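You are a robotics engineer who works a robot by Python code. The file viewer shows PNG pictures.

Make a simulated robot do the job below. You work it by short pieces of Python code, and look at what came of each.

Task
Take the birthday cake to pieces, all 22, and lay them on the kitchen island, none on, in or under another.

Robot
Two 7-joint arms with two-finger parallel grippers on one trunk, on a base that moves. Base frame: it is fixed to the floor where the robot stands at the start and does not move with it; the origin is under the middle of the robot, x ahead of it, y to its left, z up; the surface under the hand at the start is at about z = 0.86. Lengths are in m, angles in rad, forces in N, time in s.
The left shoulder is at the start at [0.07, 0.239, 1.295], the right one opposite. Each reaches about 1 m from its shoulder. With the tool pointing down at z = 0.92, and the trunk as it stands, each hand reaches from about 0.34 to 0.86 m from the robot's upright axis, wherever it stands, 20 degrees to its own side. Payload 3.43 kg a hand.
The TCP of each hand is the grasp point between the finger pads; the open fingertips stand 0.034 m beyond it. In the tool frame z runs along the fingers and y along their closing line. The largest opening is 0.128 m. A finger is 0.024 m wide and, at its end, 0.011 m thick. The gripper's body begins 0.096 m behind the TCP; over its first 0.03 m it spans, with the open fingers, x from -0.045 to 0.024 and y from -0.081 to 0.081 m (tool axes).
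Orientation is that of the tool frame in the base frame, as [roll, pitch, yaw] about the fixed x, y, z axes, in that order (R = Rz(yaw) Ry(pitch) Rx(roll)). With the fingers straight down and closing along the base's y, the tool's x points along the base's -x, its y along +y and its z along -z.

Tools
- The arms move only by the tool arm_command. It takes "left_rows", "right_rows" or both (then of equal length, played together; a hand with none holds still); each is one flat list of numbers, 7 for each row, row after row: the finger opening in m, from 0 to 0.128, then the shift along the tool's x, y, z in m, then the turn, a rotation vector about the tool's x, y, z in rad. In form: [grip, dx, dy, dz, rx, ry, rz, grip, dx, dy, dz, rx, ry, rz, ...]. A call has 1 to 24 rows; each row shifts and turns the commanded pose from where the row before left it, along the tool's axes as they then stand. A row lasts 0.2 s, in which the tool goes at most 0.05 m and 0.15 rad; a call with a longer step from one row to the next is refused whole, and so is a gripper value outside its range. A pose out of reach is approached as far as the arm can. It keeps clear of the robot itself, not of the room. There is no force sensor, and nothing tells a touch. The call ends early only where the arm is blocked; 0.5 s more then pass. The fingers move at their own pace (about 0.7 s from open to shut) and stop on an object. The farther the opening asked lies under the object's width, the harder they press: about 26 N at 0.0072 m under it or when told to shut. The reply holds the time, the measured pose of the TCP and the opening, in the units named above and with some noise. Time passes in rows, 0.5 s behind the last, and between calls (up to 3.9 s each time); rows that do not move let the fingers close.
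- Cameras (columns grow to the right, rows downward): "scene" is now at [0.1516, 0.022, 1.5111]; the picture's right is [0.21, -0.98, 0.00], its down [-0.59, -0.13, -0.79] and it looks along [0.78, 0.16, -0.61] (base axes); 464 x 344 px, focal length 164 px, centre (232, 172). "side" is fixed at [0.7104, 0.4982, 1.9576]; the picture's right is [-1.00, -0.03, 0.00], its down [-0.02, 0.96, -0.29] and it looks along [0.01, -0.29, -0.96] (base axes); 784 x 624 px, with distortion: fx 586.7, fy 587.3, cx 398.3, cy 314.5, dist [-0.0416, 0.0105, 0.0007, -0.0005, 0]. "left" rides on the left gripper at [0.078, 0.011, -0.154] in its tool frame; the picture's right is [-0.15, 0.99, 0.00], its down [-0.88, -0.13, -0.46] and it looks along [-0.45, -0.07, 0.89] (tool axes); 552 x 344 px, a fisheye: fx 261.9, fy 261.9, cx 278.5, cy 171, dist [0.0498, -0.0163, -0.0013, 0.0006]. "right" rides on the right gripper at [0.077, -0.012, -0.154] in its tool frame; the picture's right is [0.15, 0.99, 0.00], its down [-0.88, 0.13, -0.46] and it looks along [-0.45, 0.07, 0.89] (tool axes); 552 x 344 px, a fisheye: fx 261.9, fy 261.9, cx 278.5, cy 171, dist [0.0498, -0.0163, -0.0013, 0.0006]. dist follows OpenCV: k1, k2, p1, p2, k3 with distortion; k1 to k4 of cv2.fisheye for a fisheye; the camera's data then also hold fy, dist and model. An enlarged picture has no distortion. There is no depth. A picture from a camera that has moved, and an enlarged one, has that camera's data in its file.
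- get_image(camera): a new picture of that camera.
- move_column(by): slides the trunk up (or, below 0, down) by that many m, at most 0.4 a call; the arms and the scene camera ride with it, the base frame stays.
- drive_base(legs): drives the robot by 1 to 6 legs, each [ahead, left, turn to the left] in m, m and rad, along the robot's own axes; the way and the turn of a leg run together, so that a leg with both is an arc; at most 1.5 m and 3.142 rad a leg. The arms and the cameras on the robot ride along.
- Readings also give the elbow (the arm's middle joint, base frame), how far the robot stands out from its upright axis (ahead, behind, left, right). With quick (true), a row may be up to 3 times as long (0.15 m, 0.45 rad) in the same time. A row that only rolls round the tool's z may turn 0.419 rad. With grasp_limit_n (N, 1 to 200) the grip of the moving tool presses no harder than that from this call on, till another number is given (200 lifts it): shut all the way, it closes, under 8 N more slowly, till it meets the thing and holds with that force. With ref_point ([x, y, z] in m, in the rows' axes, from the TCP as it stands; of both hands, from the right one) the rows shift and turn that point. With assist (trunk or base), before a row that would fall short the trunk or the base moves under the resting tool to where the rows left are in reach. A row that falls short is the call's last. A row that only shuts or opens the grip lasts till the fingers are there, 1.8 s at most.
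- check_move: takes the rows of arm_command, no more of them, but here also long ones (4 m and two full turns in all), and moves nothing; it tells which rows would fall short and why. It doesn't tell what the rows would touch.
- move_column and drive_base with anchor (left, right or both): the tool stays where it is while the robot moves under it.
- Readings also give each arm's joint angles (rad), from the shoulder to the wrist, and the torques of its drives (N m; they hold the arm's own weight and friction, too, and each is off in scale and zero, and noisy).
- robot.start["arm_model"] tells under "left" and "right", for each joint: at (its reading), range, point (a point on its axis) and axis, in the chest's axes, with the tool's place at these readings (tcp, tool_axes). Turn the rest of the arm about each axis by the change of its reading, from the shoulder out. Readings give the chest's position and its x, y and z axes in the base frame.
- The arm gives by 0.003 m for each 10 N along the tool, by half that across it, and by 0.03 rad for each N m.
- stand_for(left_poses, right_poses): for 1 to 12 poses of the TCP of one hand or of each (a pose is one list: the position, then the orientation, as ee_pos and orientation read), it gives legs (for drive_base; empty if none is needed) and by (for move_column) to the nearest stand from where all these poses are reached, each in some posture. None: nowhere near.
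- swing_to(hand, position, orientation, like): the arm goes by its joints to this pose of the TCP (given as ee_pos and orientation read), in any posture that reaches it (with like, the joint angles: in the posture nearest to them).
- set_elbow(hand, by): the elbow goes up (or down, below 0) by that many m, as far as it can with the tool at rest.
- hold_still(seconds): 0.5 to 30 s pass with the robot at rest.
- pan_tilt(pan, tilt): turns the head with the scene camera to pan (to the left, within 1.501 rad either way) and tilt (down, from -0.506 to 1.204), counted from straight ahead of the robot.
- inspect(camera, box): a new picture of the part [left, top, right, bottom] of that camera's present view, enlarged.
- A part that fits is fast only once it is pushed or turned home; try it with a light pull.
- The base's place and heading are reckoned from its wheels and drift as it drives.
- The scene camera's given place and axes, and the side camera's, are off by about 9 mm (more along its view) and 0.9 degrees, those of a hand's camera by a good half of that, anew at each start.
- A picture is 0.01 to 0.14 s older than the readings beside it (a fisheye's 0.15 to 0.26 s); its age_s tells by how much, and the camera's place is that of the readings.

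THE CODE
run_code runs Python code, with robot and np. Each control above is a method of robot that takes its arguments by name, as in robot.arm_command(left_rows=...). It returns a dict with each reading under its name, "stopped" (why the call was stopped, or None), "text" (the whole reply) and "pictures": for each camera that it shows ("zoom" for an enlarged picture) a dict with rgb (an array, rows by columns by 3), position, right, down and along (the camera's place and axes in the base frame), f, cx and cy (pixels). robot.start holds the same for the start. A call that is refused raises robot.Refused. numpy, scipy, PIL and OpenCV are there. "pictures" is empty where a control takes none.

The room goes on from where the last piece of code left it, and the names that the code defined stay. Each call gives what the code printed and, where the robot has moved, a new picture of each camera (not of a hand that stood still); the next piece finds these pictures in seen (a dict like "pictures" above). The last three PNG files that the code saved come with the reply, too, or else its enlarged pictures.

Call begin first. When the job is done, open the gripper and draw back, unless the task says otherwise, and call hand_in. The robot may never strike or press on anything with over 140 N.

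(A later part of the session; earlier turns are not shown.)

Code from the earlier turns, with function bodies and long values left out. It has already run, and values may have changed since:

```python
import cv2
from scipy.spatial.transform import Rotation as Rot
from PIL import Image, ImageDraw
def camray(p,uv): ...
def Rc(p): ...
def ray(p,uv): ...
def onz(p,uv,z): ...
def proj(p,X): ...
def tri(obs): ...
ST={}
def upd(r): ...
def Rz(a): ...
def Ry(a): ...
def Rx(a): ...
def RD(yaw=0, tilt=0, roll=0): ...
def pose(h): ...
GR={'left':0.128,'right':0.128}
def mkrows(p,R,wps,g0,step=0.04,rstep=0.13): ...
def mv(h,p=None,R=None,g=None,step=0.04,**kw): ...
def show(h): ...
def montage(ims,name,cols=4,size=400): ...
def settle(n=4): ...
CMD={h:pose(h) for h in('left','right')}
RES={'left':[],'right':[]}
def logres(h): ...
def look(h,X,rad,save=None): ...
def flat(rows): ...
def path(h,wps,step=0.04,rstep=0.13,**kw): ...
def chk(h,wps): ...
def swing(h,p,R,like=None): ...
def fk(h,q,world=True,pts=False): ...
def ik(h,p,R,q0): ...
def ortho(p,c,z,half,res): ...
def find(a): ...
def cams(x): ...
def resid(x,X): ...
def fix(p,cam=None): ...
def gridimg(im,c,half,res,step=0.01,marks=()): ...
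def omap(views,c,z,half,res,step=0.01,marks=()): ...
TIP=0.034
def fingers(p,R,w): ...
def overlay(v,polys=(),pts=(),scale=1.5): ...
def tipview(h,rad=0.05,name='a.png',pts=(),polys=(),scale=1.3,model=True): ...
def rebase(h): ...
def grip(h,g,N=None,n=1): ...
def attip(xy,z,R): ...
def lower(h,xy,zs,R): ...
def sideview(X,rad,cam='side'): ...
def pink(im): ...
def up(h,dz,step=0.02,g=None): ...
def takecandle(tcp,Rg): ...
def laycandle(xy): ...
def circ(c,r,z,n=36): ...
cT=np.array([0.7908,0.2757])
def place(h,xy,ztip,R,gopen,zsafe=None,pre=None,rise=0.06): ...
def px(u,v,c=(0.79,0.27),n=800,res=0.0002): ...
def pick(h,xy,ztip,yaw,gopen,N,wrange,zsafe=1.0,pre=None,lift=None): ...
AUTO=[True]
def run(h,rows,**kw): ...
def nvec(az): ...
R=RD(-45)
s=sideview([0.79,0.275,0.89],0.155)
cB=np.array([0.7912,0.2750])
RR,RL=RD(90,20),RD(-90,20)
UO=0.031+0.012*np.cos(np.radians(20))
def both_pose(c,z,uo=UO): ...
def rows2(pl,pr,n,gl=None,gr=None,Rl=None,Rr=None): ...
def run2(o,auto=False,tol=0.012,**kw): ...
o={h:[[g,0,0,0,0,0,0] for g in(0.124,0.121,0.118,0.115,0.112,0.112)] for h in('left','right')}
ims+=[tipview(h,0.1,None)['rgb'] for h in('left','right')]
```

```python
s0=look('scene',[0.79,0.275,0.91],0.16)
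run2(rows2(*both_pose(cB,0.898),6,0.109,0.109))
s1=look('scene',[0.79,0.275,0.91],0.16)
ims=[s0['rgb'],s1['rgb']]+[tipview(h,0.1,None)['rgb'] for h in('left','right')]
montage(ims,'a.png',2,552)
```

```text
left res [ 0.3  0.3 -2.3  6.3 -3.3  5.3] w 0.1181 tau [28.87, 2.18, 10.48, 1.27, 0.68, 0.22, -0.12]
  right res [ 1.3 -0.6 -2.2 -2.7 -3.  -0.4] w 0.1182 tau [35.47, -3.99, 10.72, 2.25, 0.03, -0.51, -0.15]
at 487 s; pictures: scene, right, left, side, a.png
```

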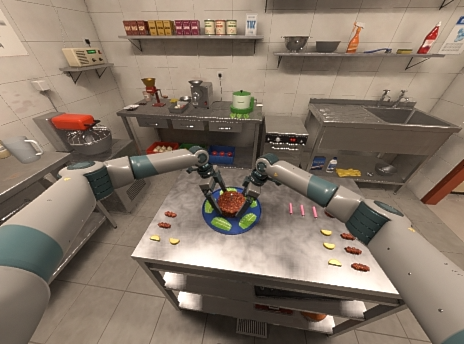

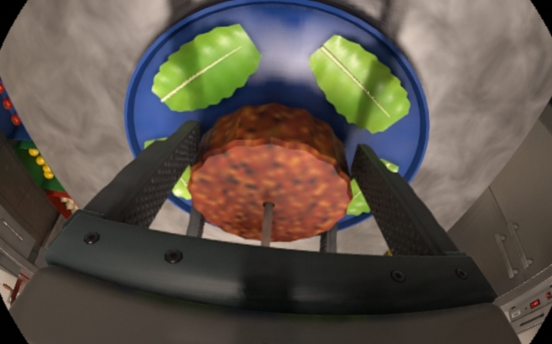

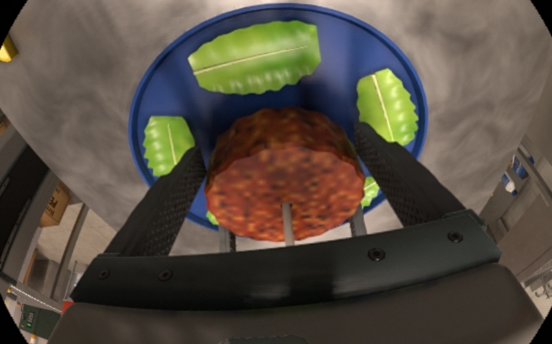

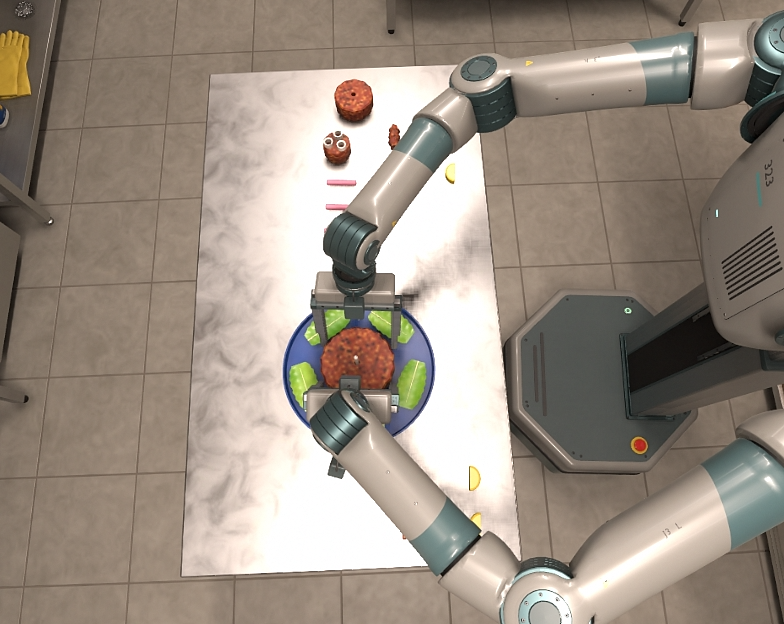

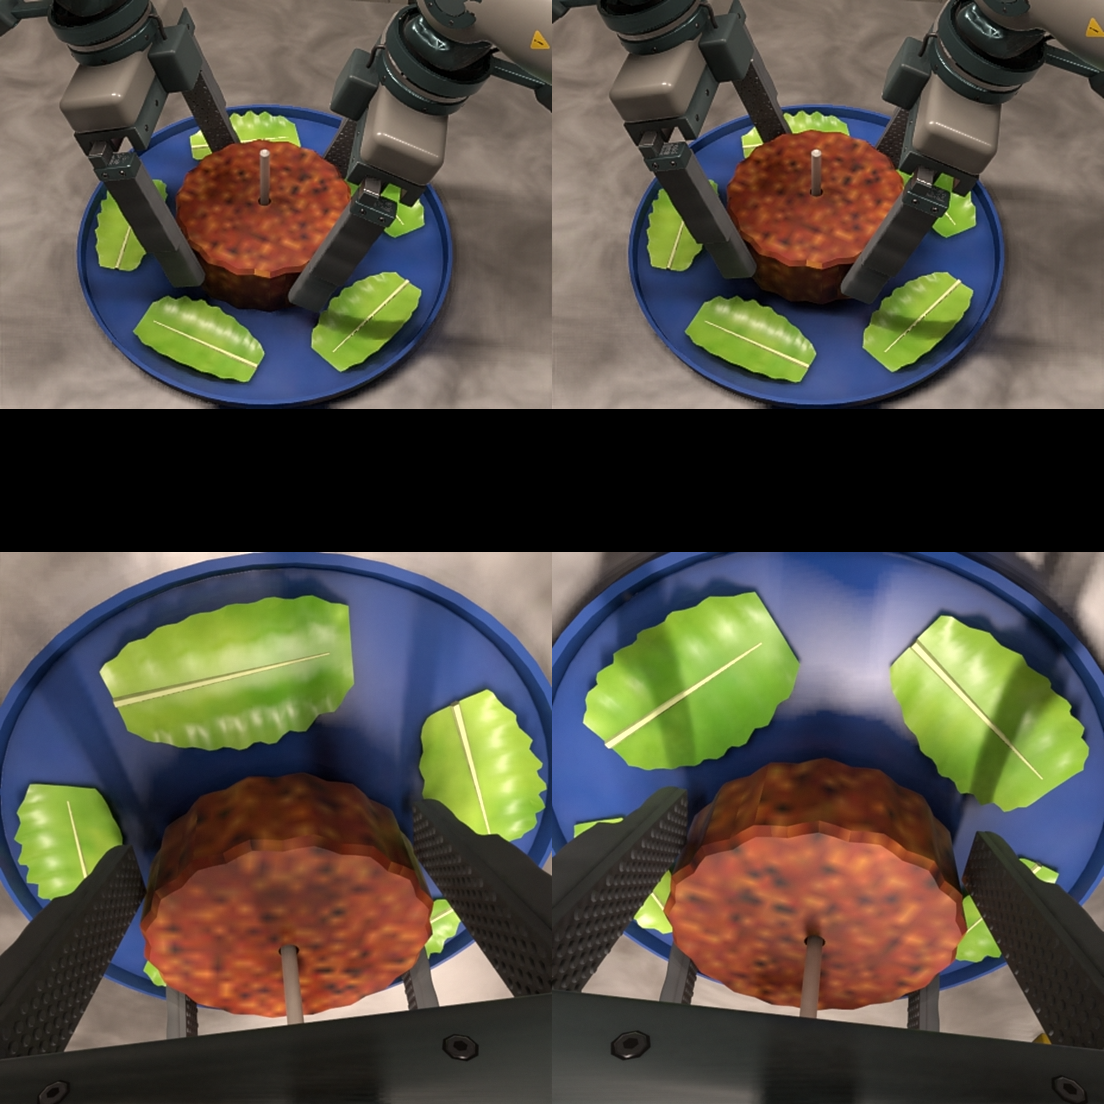

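```python
ims=[]
for z,n in((0.925,8),(0.955,8),(0.99,8),(1.02,5)):
    run2(rows2(*both_pose(cB,z),n))
    ims.append(look('scene',[0.79,0.275,0.95],0.19)['rgb'])
    assert min(ST['left_grip_width'],ST['right_grip_width'])>0.115
montage(ims,'a.png',2,552)
```

```text
left res [ 1.2 -0.6  0.2  4.3  0.4  1.9] w 0.1181 tau [28.83, 1.04, 10.65, 0.48, 0.47, 0.23, -0.06]
  right res [-0.7  0.5 -0.5 -0.7 -0.  -3.4] w 0.1182 tau [35.19, -2.55, 11.61, 2.35, 0.14, -0.42, -0.14]
  left res [ 1.5  0.7 -1.3  9.3  1.6  3.5] w 0.1181 tau [29.03, -0.16, 11.25, 1.57, 0.97, 0.77, -0.08]
  right res [ 0.4 -1.1  1.6 -2.7 -0.2 -3.4] w 0.1182 tau [35.88, -6.2, 11.41, 2.75, 0.34, -0.8, -0.24]
  left res [ 0.1 -0.6  0.1  5.3 -1.4  3.6] w 0.1181 tau [29.96, -0.67, 11.83, 0.46, 0.87, 0.71, -0.13]
  right res [-0.4 -1.3 -0.   3.3 -0.2 -5.4] w 0.1182 tau [35.24, -5.22, 11.59, 1.85, 0.09, -0.6, -0.18]
  left res [ 2.   0.1 -1.2  5.3 -0.5  3.3] w 0.1181 tau [29.42, -2.05, 11.77, 0.82, 1.17, 0.89, -0.12]
  right res [-0.4 -1.5 -0.5  0.3 -1.1 -2.8] w 0.1182 tau [35.06, -3.73, 11.38, 1.89, 0.22, -1.01, -0.1]
at 495 s; pictures: scene, right, left, side, a.png
```

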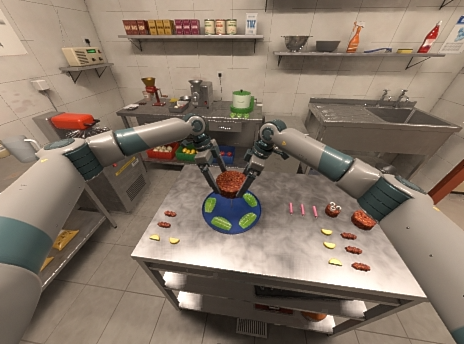

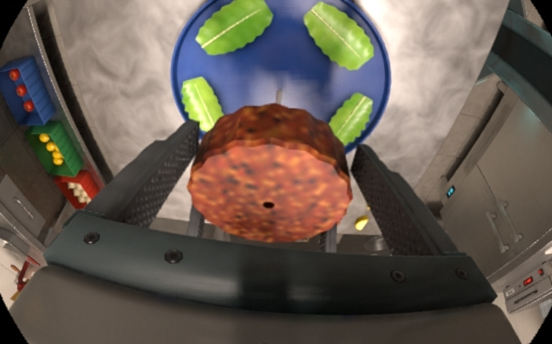

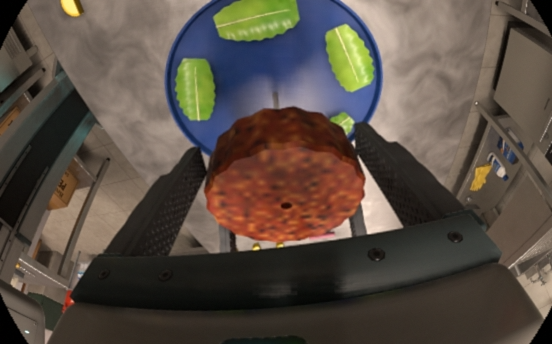

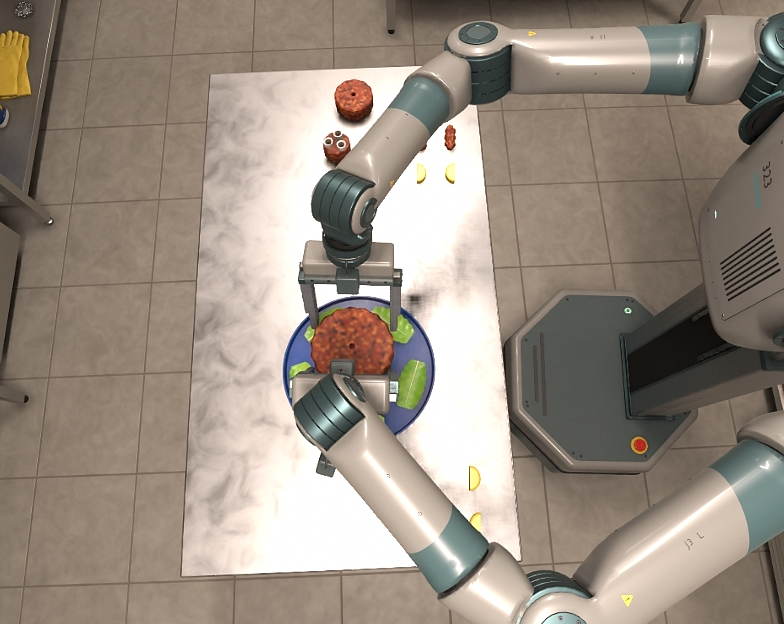

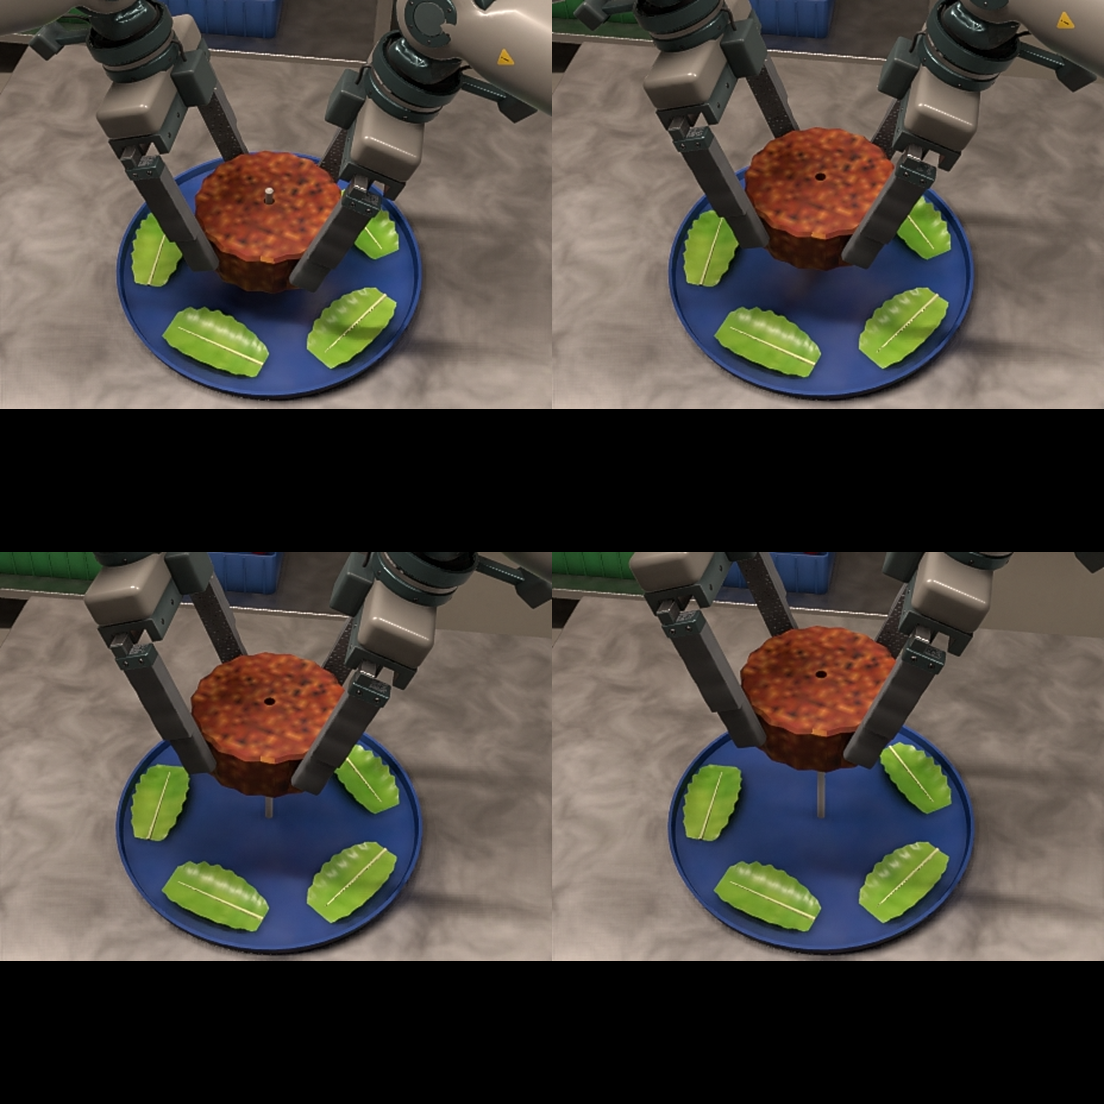

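```python
cD=np.array([0.69,0.02])
for f,z,n in((0.33,1.02,8),(0.66,0.97,8),(1.0,0.93,8),(1.0,0.895,6)):
    run2(rows2(*both_pose(cB+(cD-cB)*f,z),n))
    assert min(ST['left_grip_width'],ST['right_grip_width'])>0.115
ims=[look('scene',[0.69,0.02,0.91],0.17)['rgb']]+[tipview(h,0.1,None)['rgb'] for h in('left','right')]
montage(ims,'a.png',3,500)
```

```text
left res [ 1.3 -0.9 -0.3  7.3 -0.5  2.3] w 0.1181 tau [27.71, -2.31, 11.61, 0.89, 0.98, 1.28, -0.17]
  right res [-0.5 -2.  -0.2 -2.7 -0.2 -3.4] w 0.1182 tau [33.86, -3.83, 12.47, 2.37, 0.44, -1.14, -0.21]
  left res [ 0.5 -1.3 -0.1  7.3 -3.3  2.3] w 0.118 tau [28.95, -2.74, 12.0, 1.15, 0.8, 1.42, -0.14]
  right res [-0.8 -1.9 -0.6  0.3 -0.2 -2.4] w 0.118 tau [29.92, -0.17, 11.75, 0.71, 0.12, -0.92, -0.25]
  left res [-0.2 -2.4 -1.2  6.3 -0.5  3.3] w 0.118 tau [27.63, -3.07, 11.61, 1.28, 0.36, 1.44, -0.17]
  right res [ 0.9 -2.1 -0.  -0.7 -0.2 -2.4] w 0.118 tau [28.32, 2.9, 11.59, 2.4, 0.32, -0.79, -0.21]
  left res [-0.1 -1.8 -1.3  8.3 -0.5  1.3] w 0.118 tau [28.04, -2.37, 11.47, 1.79, 0.18, 1.42, -0.11]
  right res [-0.8 -1.9 -0.1  0.3 -0.2 -4.4] w 0.118 tau [26.86, 3.02, 11.71, 2.91, 0.35, -0.79, -0.25]
at 503 s; pictures: scene, right, left, side, a.png
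```

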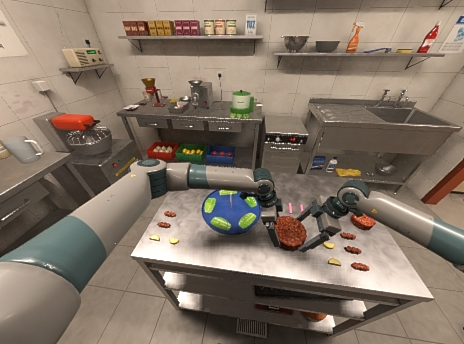

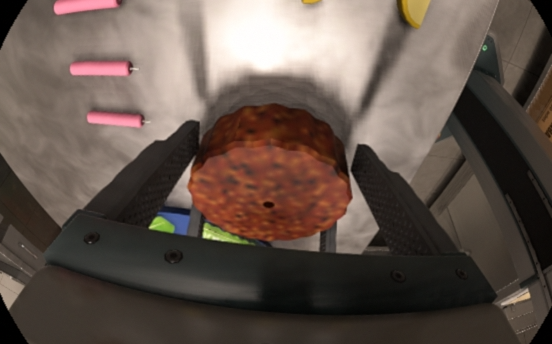

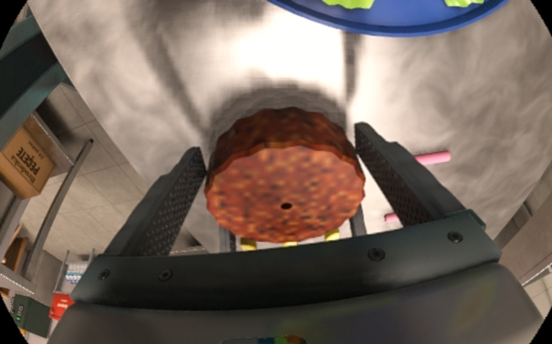

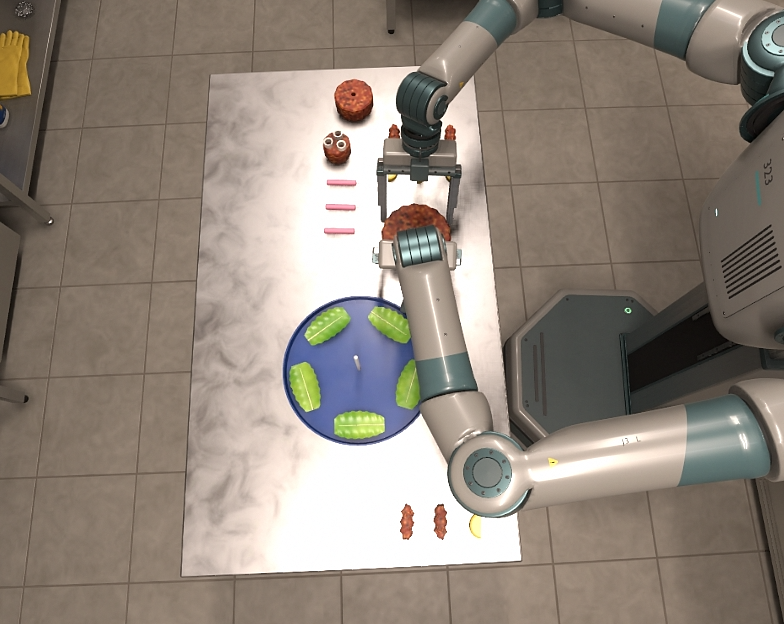

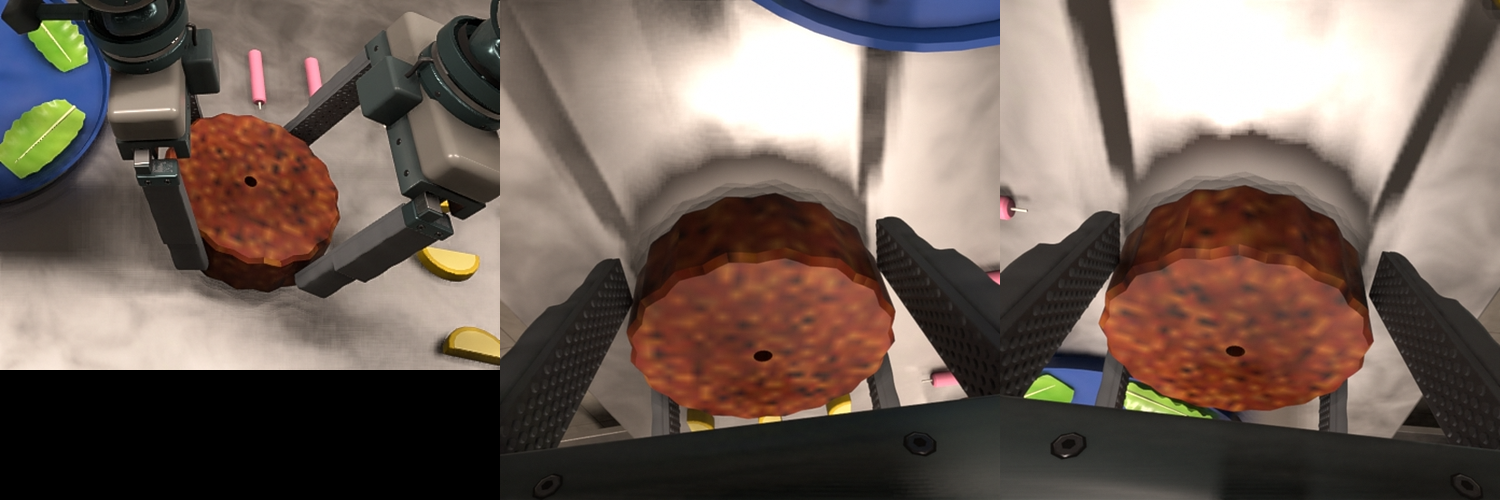

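```python
for z,n in((0.886,4),(0.882,3),(0.8795,2)):
    print(z);run2(rows2(*both_pose(cD,z),n))
```

```text
0.886
  left res [ 0.4 -1.7 -2.3  8.3 -0.5  3.3] w 0.118 tau [27.54, -2.99, 11.47, 2.51, 0.33, 1.58, -0.1]
  right res [ 0.1 -2.8 -1.1 -0.7 -0.2 -4.4] w 0.118 tau [27.2, 2.52, 11.81, 2.98, 0.34, -0.85, -0.19]
0.882
  left res [ 0.8 -1.6 -0.2  8.3 -0.5  3.3] w 0.118 tau [27.16, -3.1, 11.42, 2.0, 0.51, 1.27, -0.19]
  right res [-1.2 -2.8 -0.7  0.3  1.9 -1.7] w 0.118 tau [27.09, 5.07, 11.75, 2.44, 0.26, -0.65, -0.15]
0.8795
  left res [ 1.  -1.3  1.9  2.3  1.5  2.5] w 0.118 tau [25.33, -2.47, 8.83, 0.92, 0.1, 0.56, -0.29]
  right res [-1.  -2.9  1.5  5.3  3.7 -5. ] w 0.118 tau [24.05, 3.92, 9.57, 2.92, 0.35, -0.48, -0.27]
at 506 s; pictures: scene, right, left, side
```

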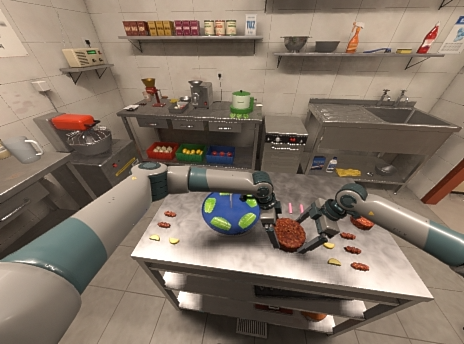

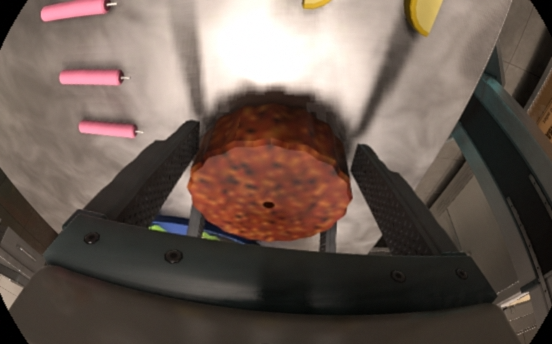

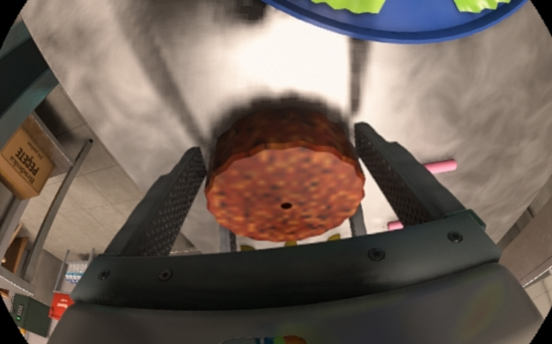

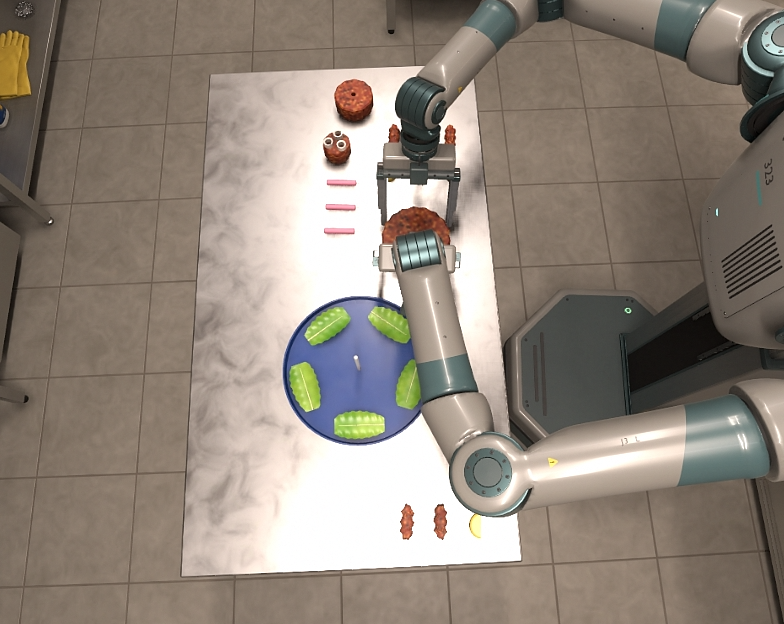

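```python
run2({h:[[g,0,0,0,0,0,0] for g in(0.113,0.116,0.119,0.123,0.128,0.128)] for h in('left','right')})
run2(rows2(*both_pose(cD,0.92,UO+0.012),5),auto=True)
run2(rows2(*both_pose(cD,1.02,UO+0.05),5),auto=True)
path('left',[(attip([0.72,0.35],1.03,RD(-45)),RD(-45)),(attip([0.70,0.55],1.03,RD(0)),RD(0))])
path('right',[(attip([0.7,-0.1],1.03,RD(-225)),RD(-225)),(attip([0.7,-0.1],1.03,RD(-135)),RD(-135)),(attip([0.68,-0.1],1.03,RD(-90)),RD(-90))])
s=sideview([0.79,0.275,0.89],0.155)
Image.fromarray(omap([s],cT,0.870,0.15,0.0003)).save('b.png')
b=look('scene',[0.79,0.275,0.88],0.09,'a.png');show('right');show('left')
```

```text
left res [ 0.5  1.1 -1.   7.3 -3.3 -0.7] w 0.128 tau [26.31, -1.37, 9.62, 0.63, -0.05, 0.62, 0.08]
  right res [-0.7 -0.2 -1.7  5.3  5.6 -4.3] w 0.128 tau [25.37, 5.75, 10.15, 2.85, 0.23, -0.12, -0.18]
  left res [ 0.6 -0.3 -0.9  7.3 -3.3 -0.7] w 0.128 tau [27.16, -1.24, 9.75, 0.2, 0.01, 0.57, 0.01]
  right res [ 1.2  0.4 -2.1  5.3  3.7 -5. ] w 0.128 tau [25.15, 4.71, 10.62, 1.56, 0.31, -0.06, -0.12]
  left res [-1.   0.4 -1.4  5.1 -2.3 -0.5] w 0.128 tau [26.77, -1.03, 10.1, -0.82, 0.02, 0.57, 0.01]
  right res [-1.1 -0.5 -0.8  3.7  4.5 -2.8] w 0.128 tau [25.16, 5.16, 10.55, -0.32, 0.25, -0.01, -0.17]
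right [ 0.6798 -0.1012  1.0638] yaw,tilt,roll [-90.2   0.3   0.1] w 0.128 q [1.398, 0.815, -1.332, 1.925, -1.649, 1.716, -0.48] elb [0.4891, -0.3842, 1.2544]
left [0.6986 0.5501 1.0639] yaw,tilt,roll [ 0.  -0.2  0.3] w 0.128 q [1.592, 1.051, -1.597, 1.765, 1.576, -1.562, 0.717] elb [0.4216, 0.7436, 1.3057]
at 522 s; pictures: scene, right, left, side, b.png, a.png
```

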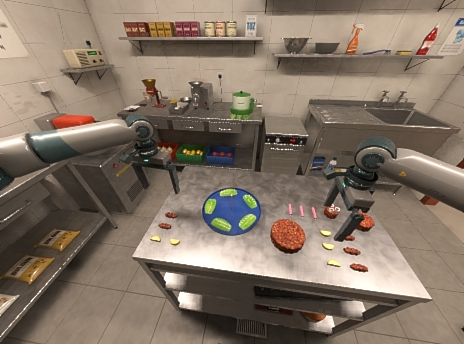

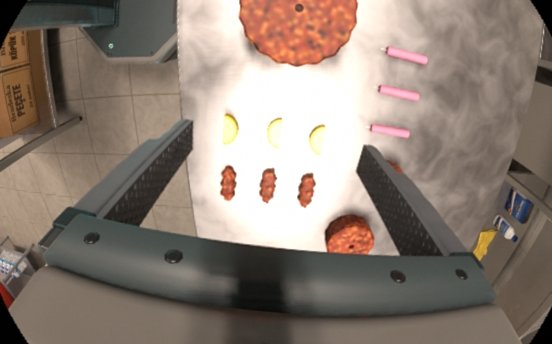

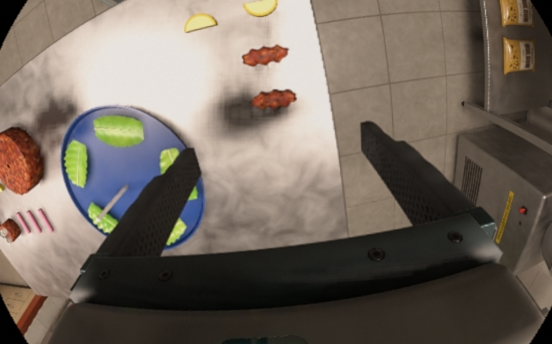

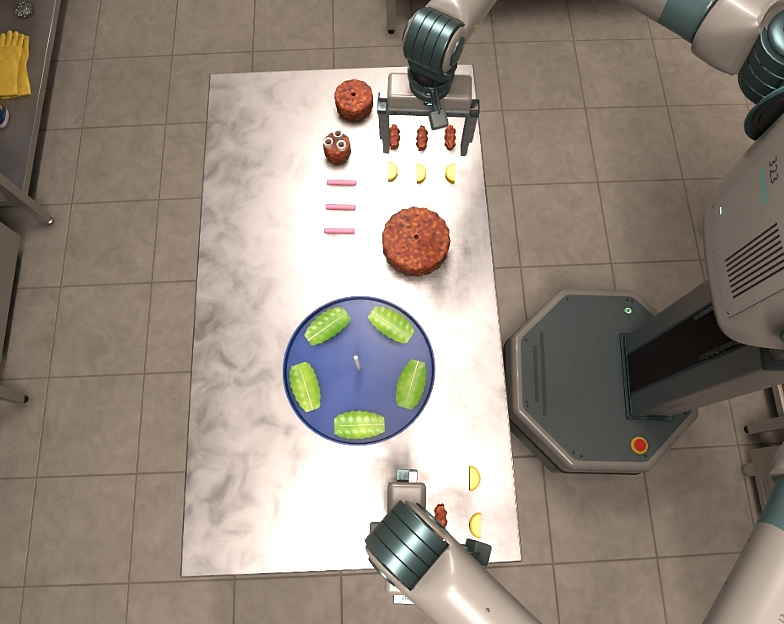

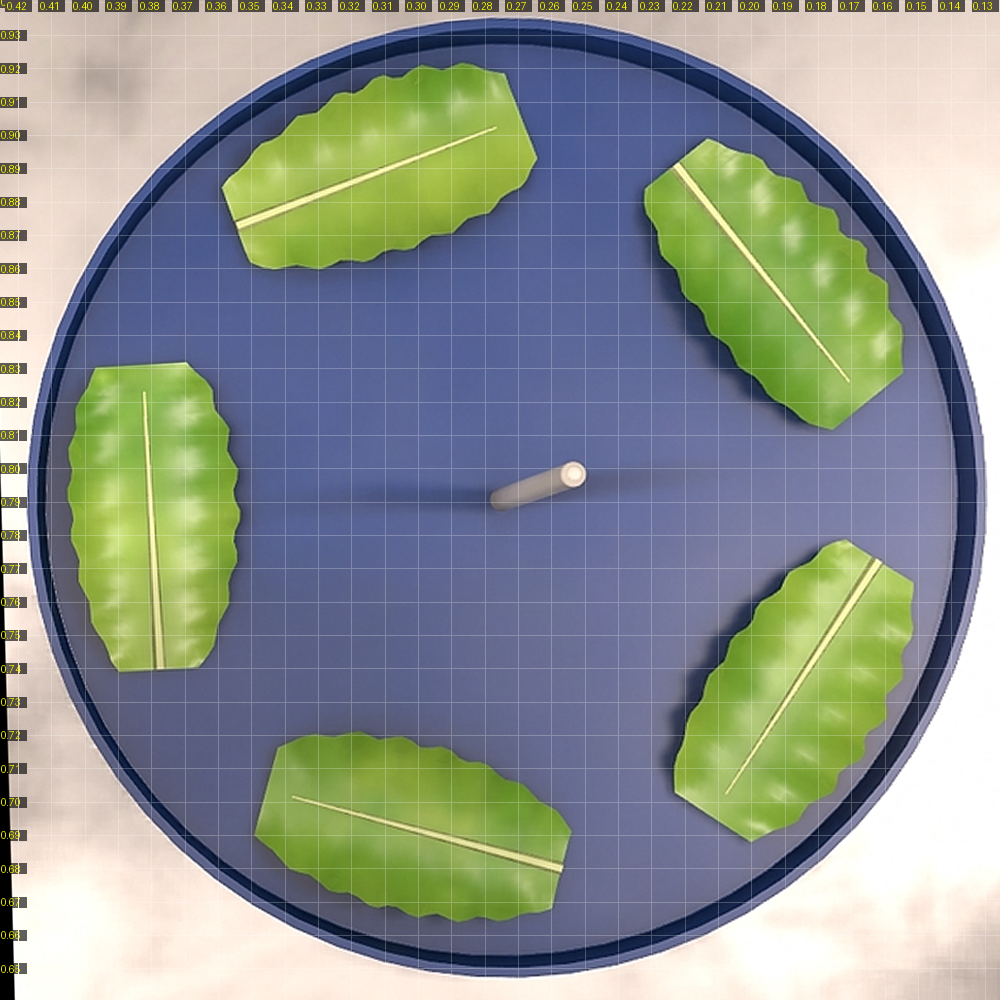

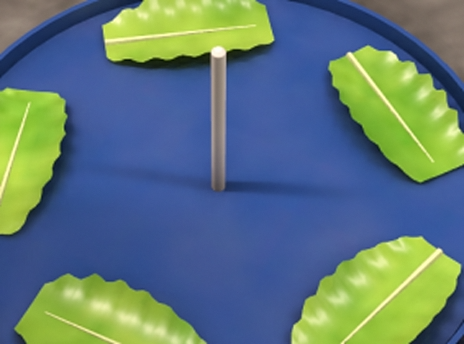

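```python
LEAF={}
for k,(a,b) in {1:((236,225),(521,116)),2:((675.5,164.5),(867.5,400.5)),3:((879,561),(713,817)),4:((561.5,869.5),(266,790.5)),5:((159.5,669),(140.5,365))}.items():
    a,b=px(*a,c=cT,n=1000,res=.0003),px(*b,c=cT,n=1000,res=.0003);m=(a+b)/2;t=(b-a)/np.linalg.norm(b-a);n=np.array([t[1],-t[0]]);n*=np.sign(n@(m-cT))
    LEAF[k]=(m,np.degrees(np.arctan2(n[1],n[0])));print(k,LEAF[k],np.linalg.norm(m-cB),np.linalg.norm(b-a))
# left hand watches along the leaf from the front-left
m,az=LEAF[3];R=RD(az+90)
path('right',[(attip([0.70,0.05],1.0,R),R,0.002),(attip(m,0.97,R),R),(attip(m,0.89,R),R,None,0.02)],grasp_limit_n=10)
AUTO[0]=False
lower('right',m,[0.878,0.873,0.871,0.869,0.8675],R)
AUTO[0]=True
a=tipview('right',0.06,None);b=look('scene',np.r_[m,0.875],0.07)
montage([a['rgb'],b['rgb']],'a.png',2,552)
```

```text
1 (array([0.8895, 0.312 ]), np.float64(20.929660273719033)) 0.10503280439938746 0.09153982739769613
2 (array([0.8559, 0.1941]), np.float64(-50.86960044301473)) 0.10359005743796065 0.09127102497507089
3 (array([0.7339, 0.1867]), np.float64(-122.96088788397773)) 0.10519327449984626 0.09153294488871205
4 (array([0.6916, 0.3014]), np.float64(165.0323845875421)) 0.10299749086749639 0.09176335052732111
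5 (array([0.7855, 0.3805]), np.float64(93.57633437499734)) 0.10570111163086215 0.09137795138872391
0.8780 [ 0.25    0.65   -1.9    -2.4741  2.7904  2.6852] [30.23, -2.62, 10.5, 1.45, 0.09, 0.17, -0.19]
0.8730 [ 0.65   -0.45   -1.3    -0.2465  2.5448 -1.315 ] [30.65, -4.06, 9.63, 0.78, -0.03, 0.09, -0.2]
0.8710 [ 0.75    0.25   -1.6     0.5892  2.001   1.684 ] [30.41, -3.86, 9.37, 0.66, 0.01, 0.1, -0.22]
0.8690 [-0.65    0.35    0.5    -0.792   1.7057 -0.3158] [30.54, -4.93, 9.66, 1.3, -0.07, 0.03, -0.21]
0.8675 [ 0.25    1.05    1.4    -0.792   1.7057 -0.3158] [29.83, -4.59, 9.44, 0.89, -0.07, -0.02, -0.26]
at 531 s; pictures: scene, right, side, a.png
```

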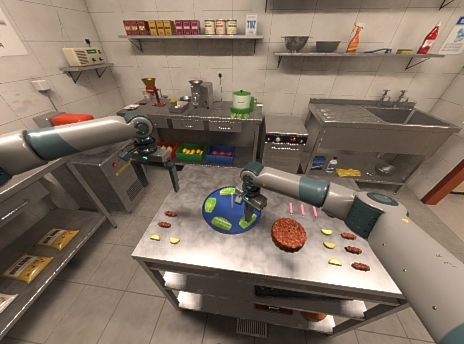

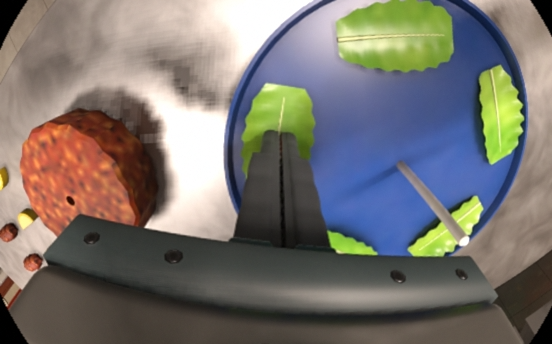

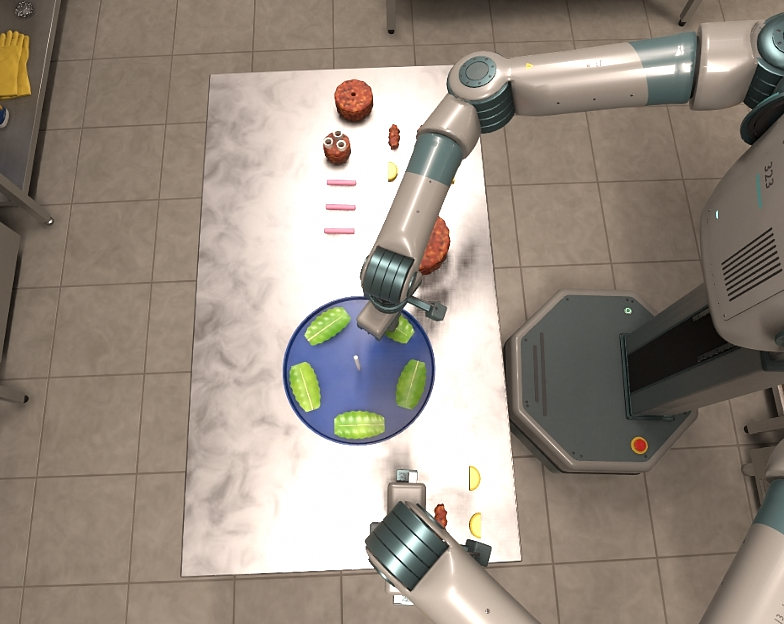

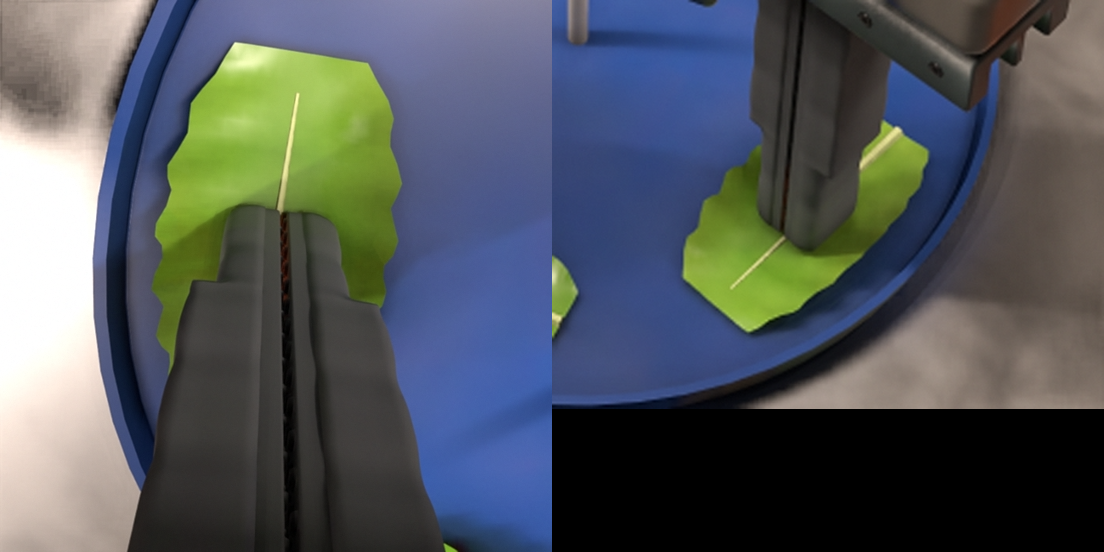

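```python
AUTO[0]=False
path('right',[(attip(m-nvec(az)*0.02,0.8675,R),R,None,0.004)]);print(RES['right'][-1]*1000,ST['right_joint torques'])
a=tipview('right',0.06,None)
up('right',0.025,0.008)
AUTO[0]=True
b=tipview('right',0.06,None)
montage([a['rgb'],b['rgb']],'a.png',2,552)
```

```text
[ 1.3687 -0.3308  0.8    -0.792   1.7057 -0.3158] [31.04, -5.03, 9.11, 1.25, -0.04, 0.12, -0.24]
at 533 s; pictures: scene, right, side, a.png
```

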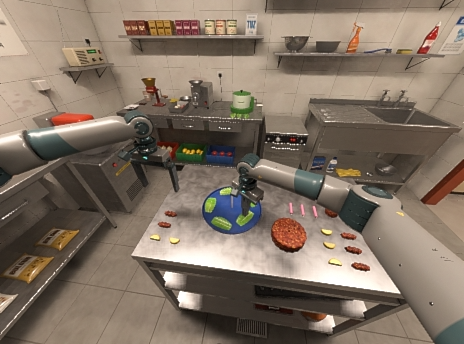

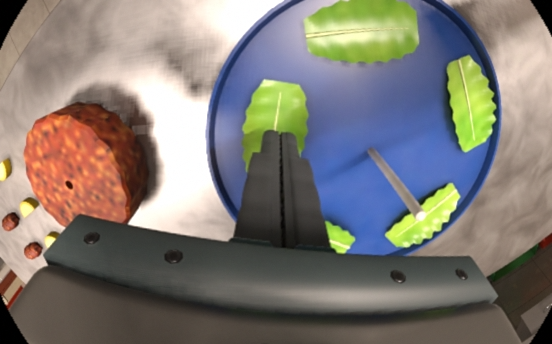

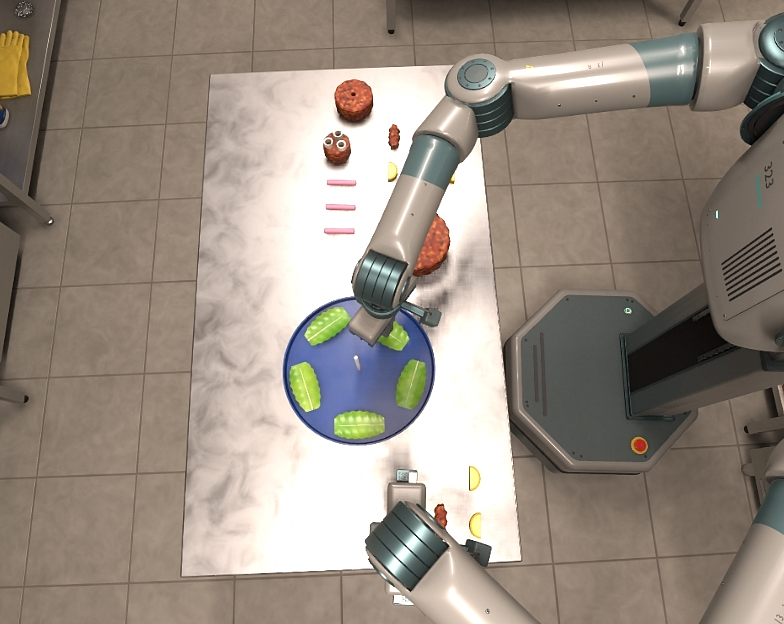

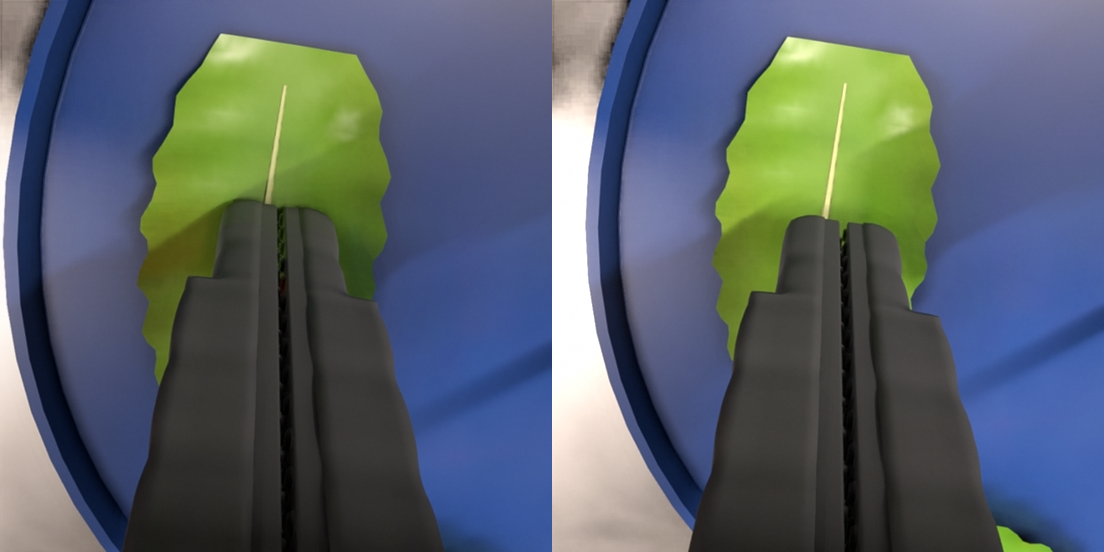

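```python
def leafpose(h,m0):
    v=fix(look(h,np.r_[m0,0.872],0.075));res=0.0004;half=0.065
    im,_=ortho(v,m0,0.872,half,res);a=im.astype(int)
    g=((a[...,1]>a[...,2]+12)&(a[...,1]>a[...,0]*0.95)&(a[...,1]>45)).astype(np.uint8)
    g=cv2.morphologyEx(g,cv2.MORPH_CLOSE,np.ones((9,9)));g=cv2.morphologyEx(g,cv2.MORPH_OPEN,np.ones((5,5)))
    n,lab=cv2.connectedComponents(g);N=g.shape[0];l=lab[N//2,N//2];assert l>0
    cs,_=cv2.findContours((lab==l).astype(np.uint8),cv2.RETR_EXTERNAL,cv2.CHAIN_APPROX_NONE);M=np.zeros_like(g);cv2.fillPoly(M,[cv2.convexHull(cs[0])],1)
    vv,uu=np.nonzero(M);P=np.c_[m0[0]+((N-1)/2-vv)*res,m0[1]+((N-1)/2-uu)*res];c=P.mean(0)
    w,E=np.linalg.eigh(np.cov(P.T));nn=E[:,0]*np.sign(E[:,0]@(c-cB))
    print('leaf',c,np.degrees(np.arctan2(nn[1],nn[0])),'size',np.ptp((P-c)@E,axis=0),'r',np.linalg.norm(c-cB))
    return c,np.degrees(np.arctan2(nn[1],nn[0])),v['rgb']
def gripleaf(h,m0,yaw0,az0):
    R=RD(yaw0);path(h,[(attip(m0,0.90,R),R,0.085),(None,None,0.085),(None,None,0.085)])
    c,az1,i0=leafpose(h,m0);d=(az1-az0+180)%360-180;assert abs(d)<20 and np.linalg.norm(c-cB)<0.093
    R=RD(yaw0+d)
    path(h,[(attip(c,0.888,R),R,0.064,0.008),(attip(c,0.868,R),R,None,0.005)]);print(RES[h][-1]*1000)
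    a=tipview(h,0.06,None)
    run(h,[[g,0,0,0,0,0,0] for g in(0.060,0.056,0.052,0.048,0.044,0.042,0.042)],grasp_limit_n=6);print('w',ST[h+'_grip_width'])
    b=tipview(h,0.06,None)
    return [i0,a['rgb'],b['rgb']]
ims=gripleaf('right',m-nvec(az)*0.018,az+90,az)
up('right',0.02,0.005);ims.append(tipview('right',0.06,None)['rgb']);print(ST['right_grip_width'])
montage(ims,'a.png',2,500)
```

```text
leaf [0.7426 0.2024] -123.32394358565142 size [0.0532 0.0912] r 0.08738269895403955
[ 0.0704  0.8406 -0.4    -2.7241  4.2038 -6.9755]
w 0.0498
0.0498
at 539 s; pictures: scene, right, side, a.png
```

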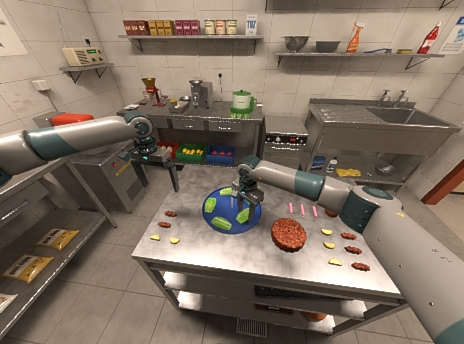

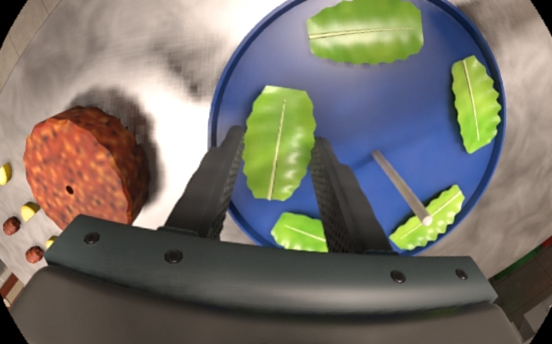

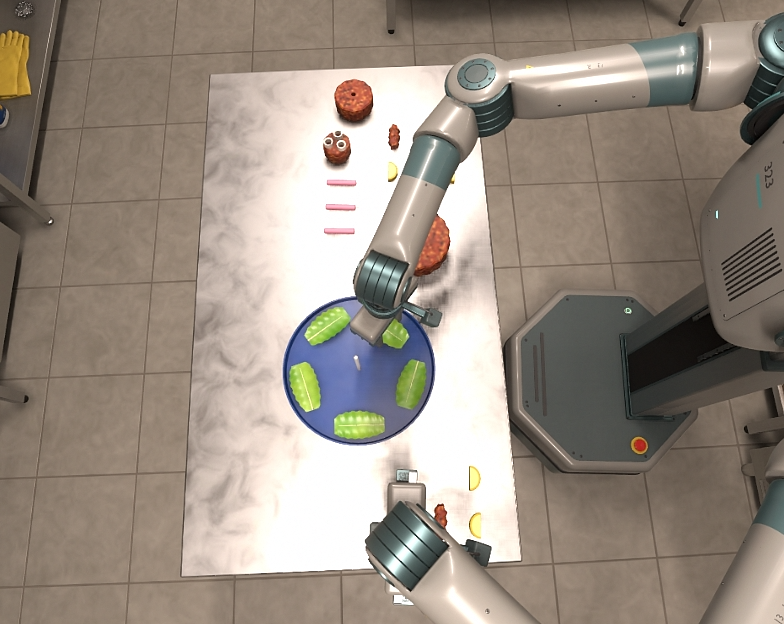

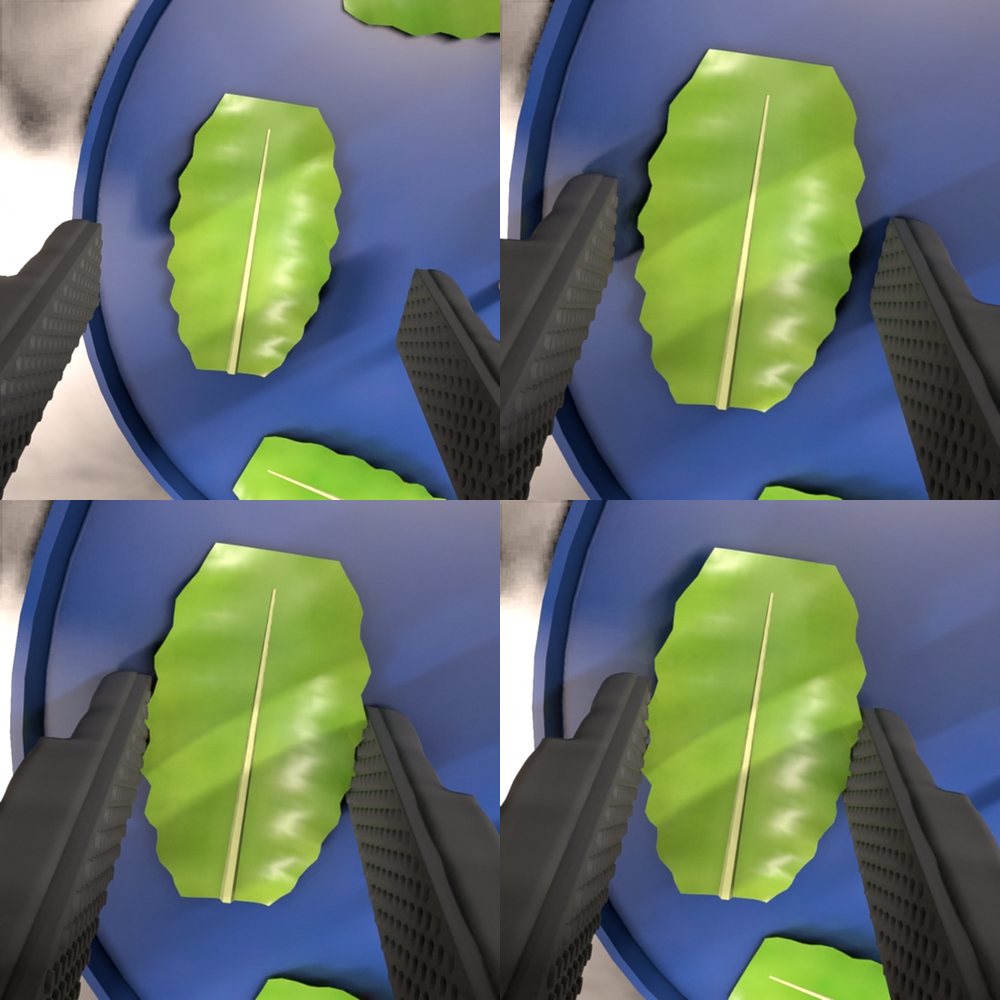

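```python
up('right',0.11,0.03)
ims=[place('right',[0.715,-0.338],0.8622,RD(-90),0.062,rise=0.09)]
def slideleaf(h,k,yaw,pre=None):
    m,az=LEAF[k];R=RD(yaw);p,Rn=CMD[h];t=p+Rn[:,2]*TIP
    path(h,[(attip(t[:2],1.0,Rn),Rn)]+(pre or [])+[(attip(m,1.0,R),R,0.002),(attip(m,0.89,R),R,None,0.025)],grasp_limit_n=10)
    path(h,[(attip(m,0.878,R),R,None,0.007)])
    AUTO[0]=False
    try:
        lower(h,m,[0.8682],R)
        path(h,[(attip(m-nvec(az)*0.02,0.8682,R),R,None,0.004)]);print(RES[h][-1]*1000,ST[h+'_joint torques'])
        a=tipview(h,0.06,None)
        up(h,0.025,0.008)
    finally: AUTO[0]=True
    return [a['rgb']]+gripleaf(h,m-nvec(az)*0.018,yaw,az)[1:]
def liftleaf(h):
    w=ST[h+'_grip_width'];assert 0.046<w<0.054
    up(h,0.02,0.005);i=tipview(h,0.06,None)['rgb'];assert ST[h+'_grip_width']>0.046
    up(h,0.11,0.03);return [i]
ims+=slideleaf('right',4,LEAF[4][1]-270)
ims+=liftleaf('right')
montage(ims,'a.png',3,450)
```

```text
0.8662 [ 2.5     1.1    -0.8     7.0054 -2.5779  4.1946] [23.06, 9.87, 10.08, 0.16, -0.09, 0.11, -0.09]
0.8632 [ 1.9    -0.2    -0.4     7.0028 -4.5884  1.1876] [22.58, 8.7, 9.19, 0.69, 0.05, 0.22, -0.09]
0.8622 [ 1.9    -0.1     0.4     5.0016 -2.5896  1.1972] [21.03, 8.61, 8.91, -0.07, -0.04, -0.12, -0.25]
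0.8682 [ 1.35   -1.125  -0.6     0.814  -0.8298  2.4375] [30.42, -7.79, 9.53, 1.37, 0.09, 0.08, -0.2]
[-0.7714 -0.7595  2.2     2.3422  1.0249  2.4394] [30.1, -5.13, 8.18, -0.09, -0.49, 0.11, -0.21]
leaf [0.7041 0.3016] 165.18228218921593 size [0.0533 0.0919] r 0.09106201652891249
[ 1.1938 -0.9887  0.8    -4.7848 -2.4522  0.8288]
w 0.0495
at 570 s; pictures: scene, right, side, a.png
```

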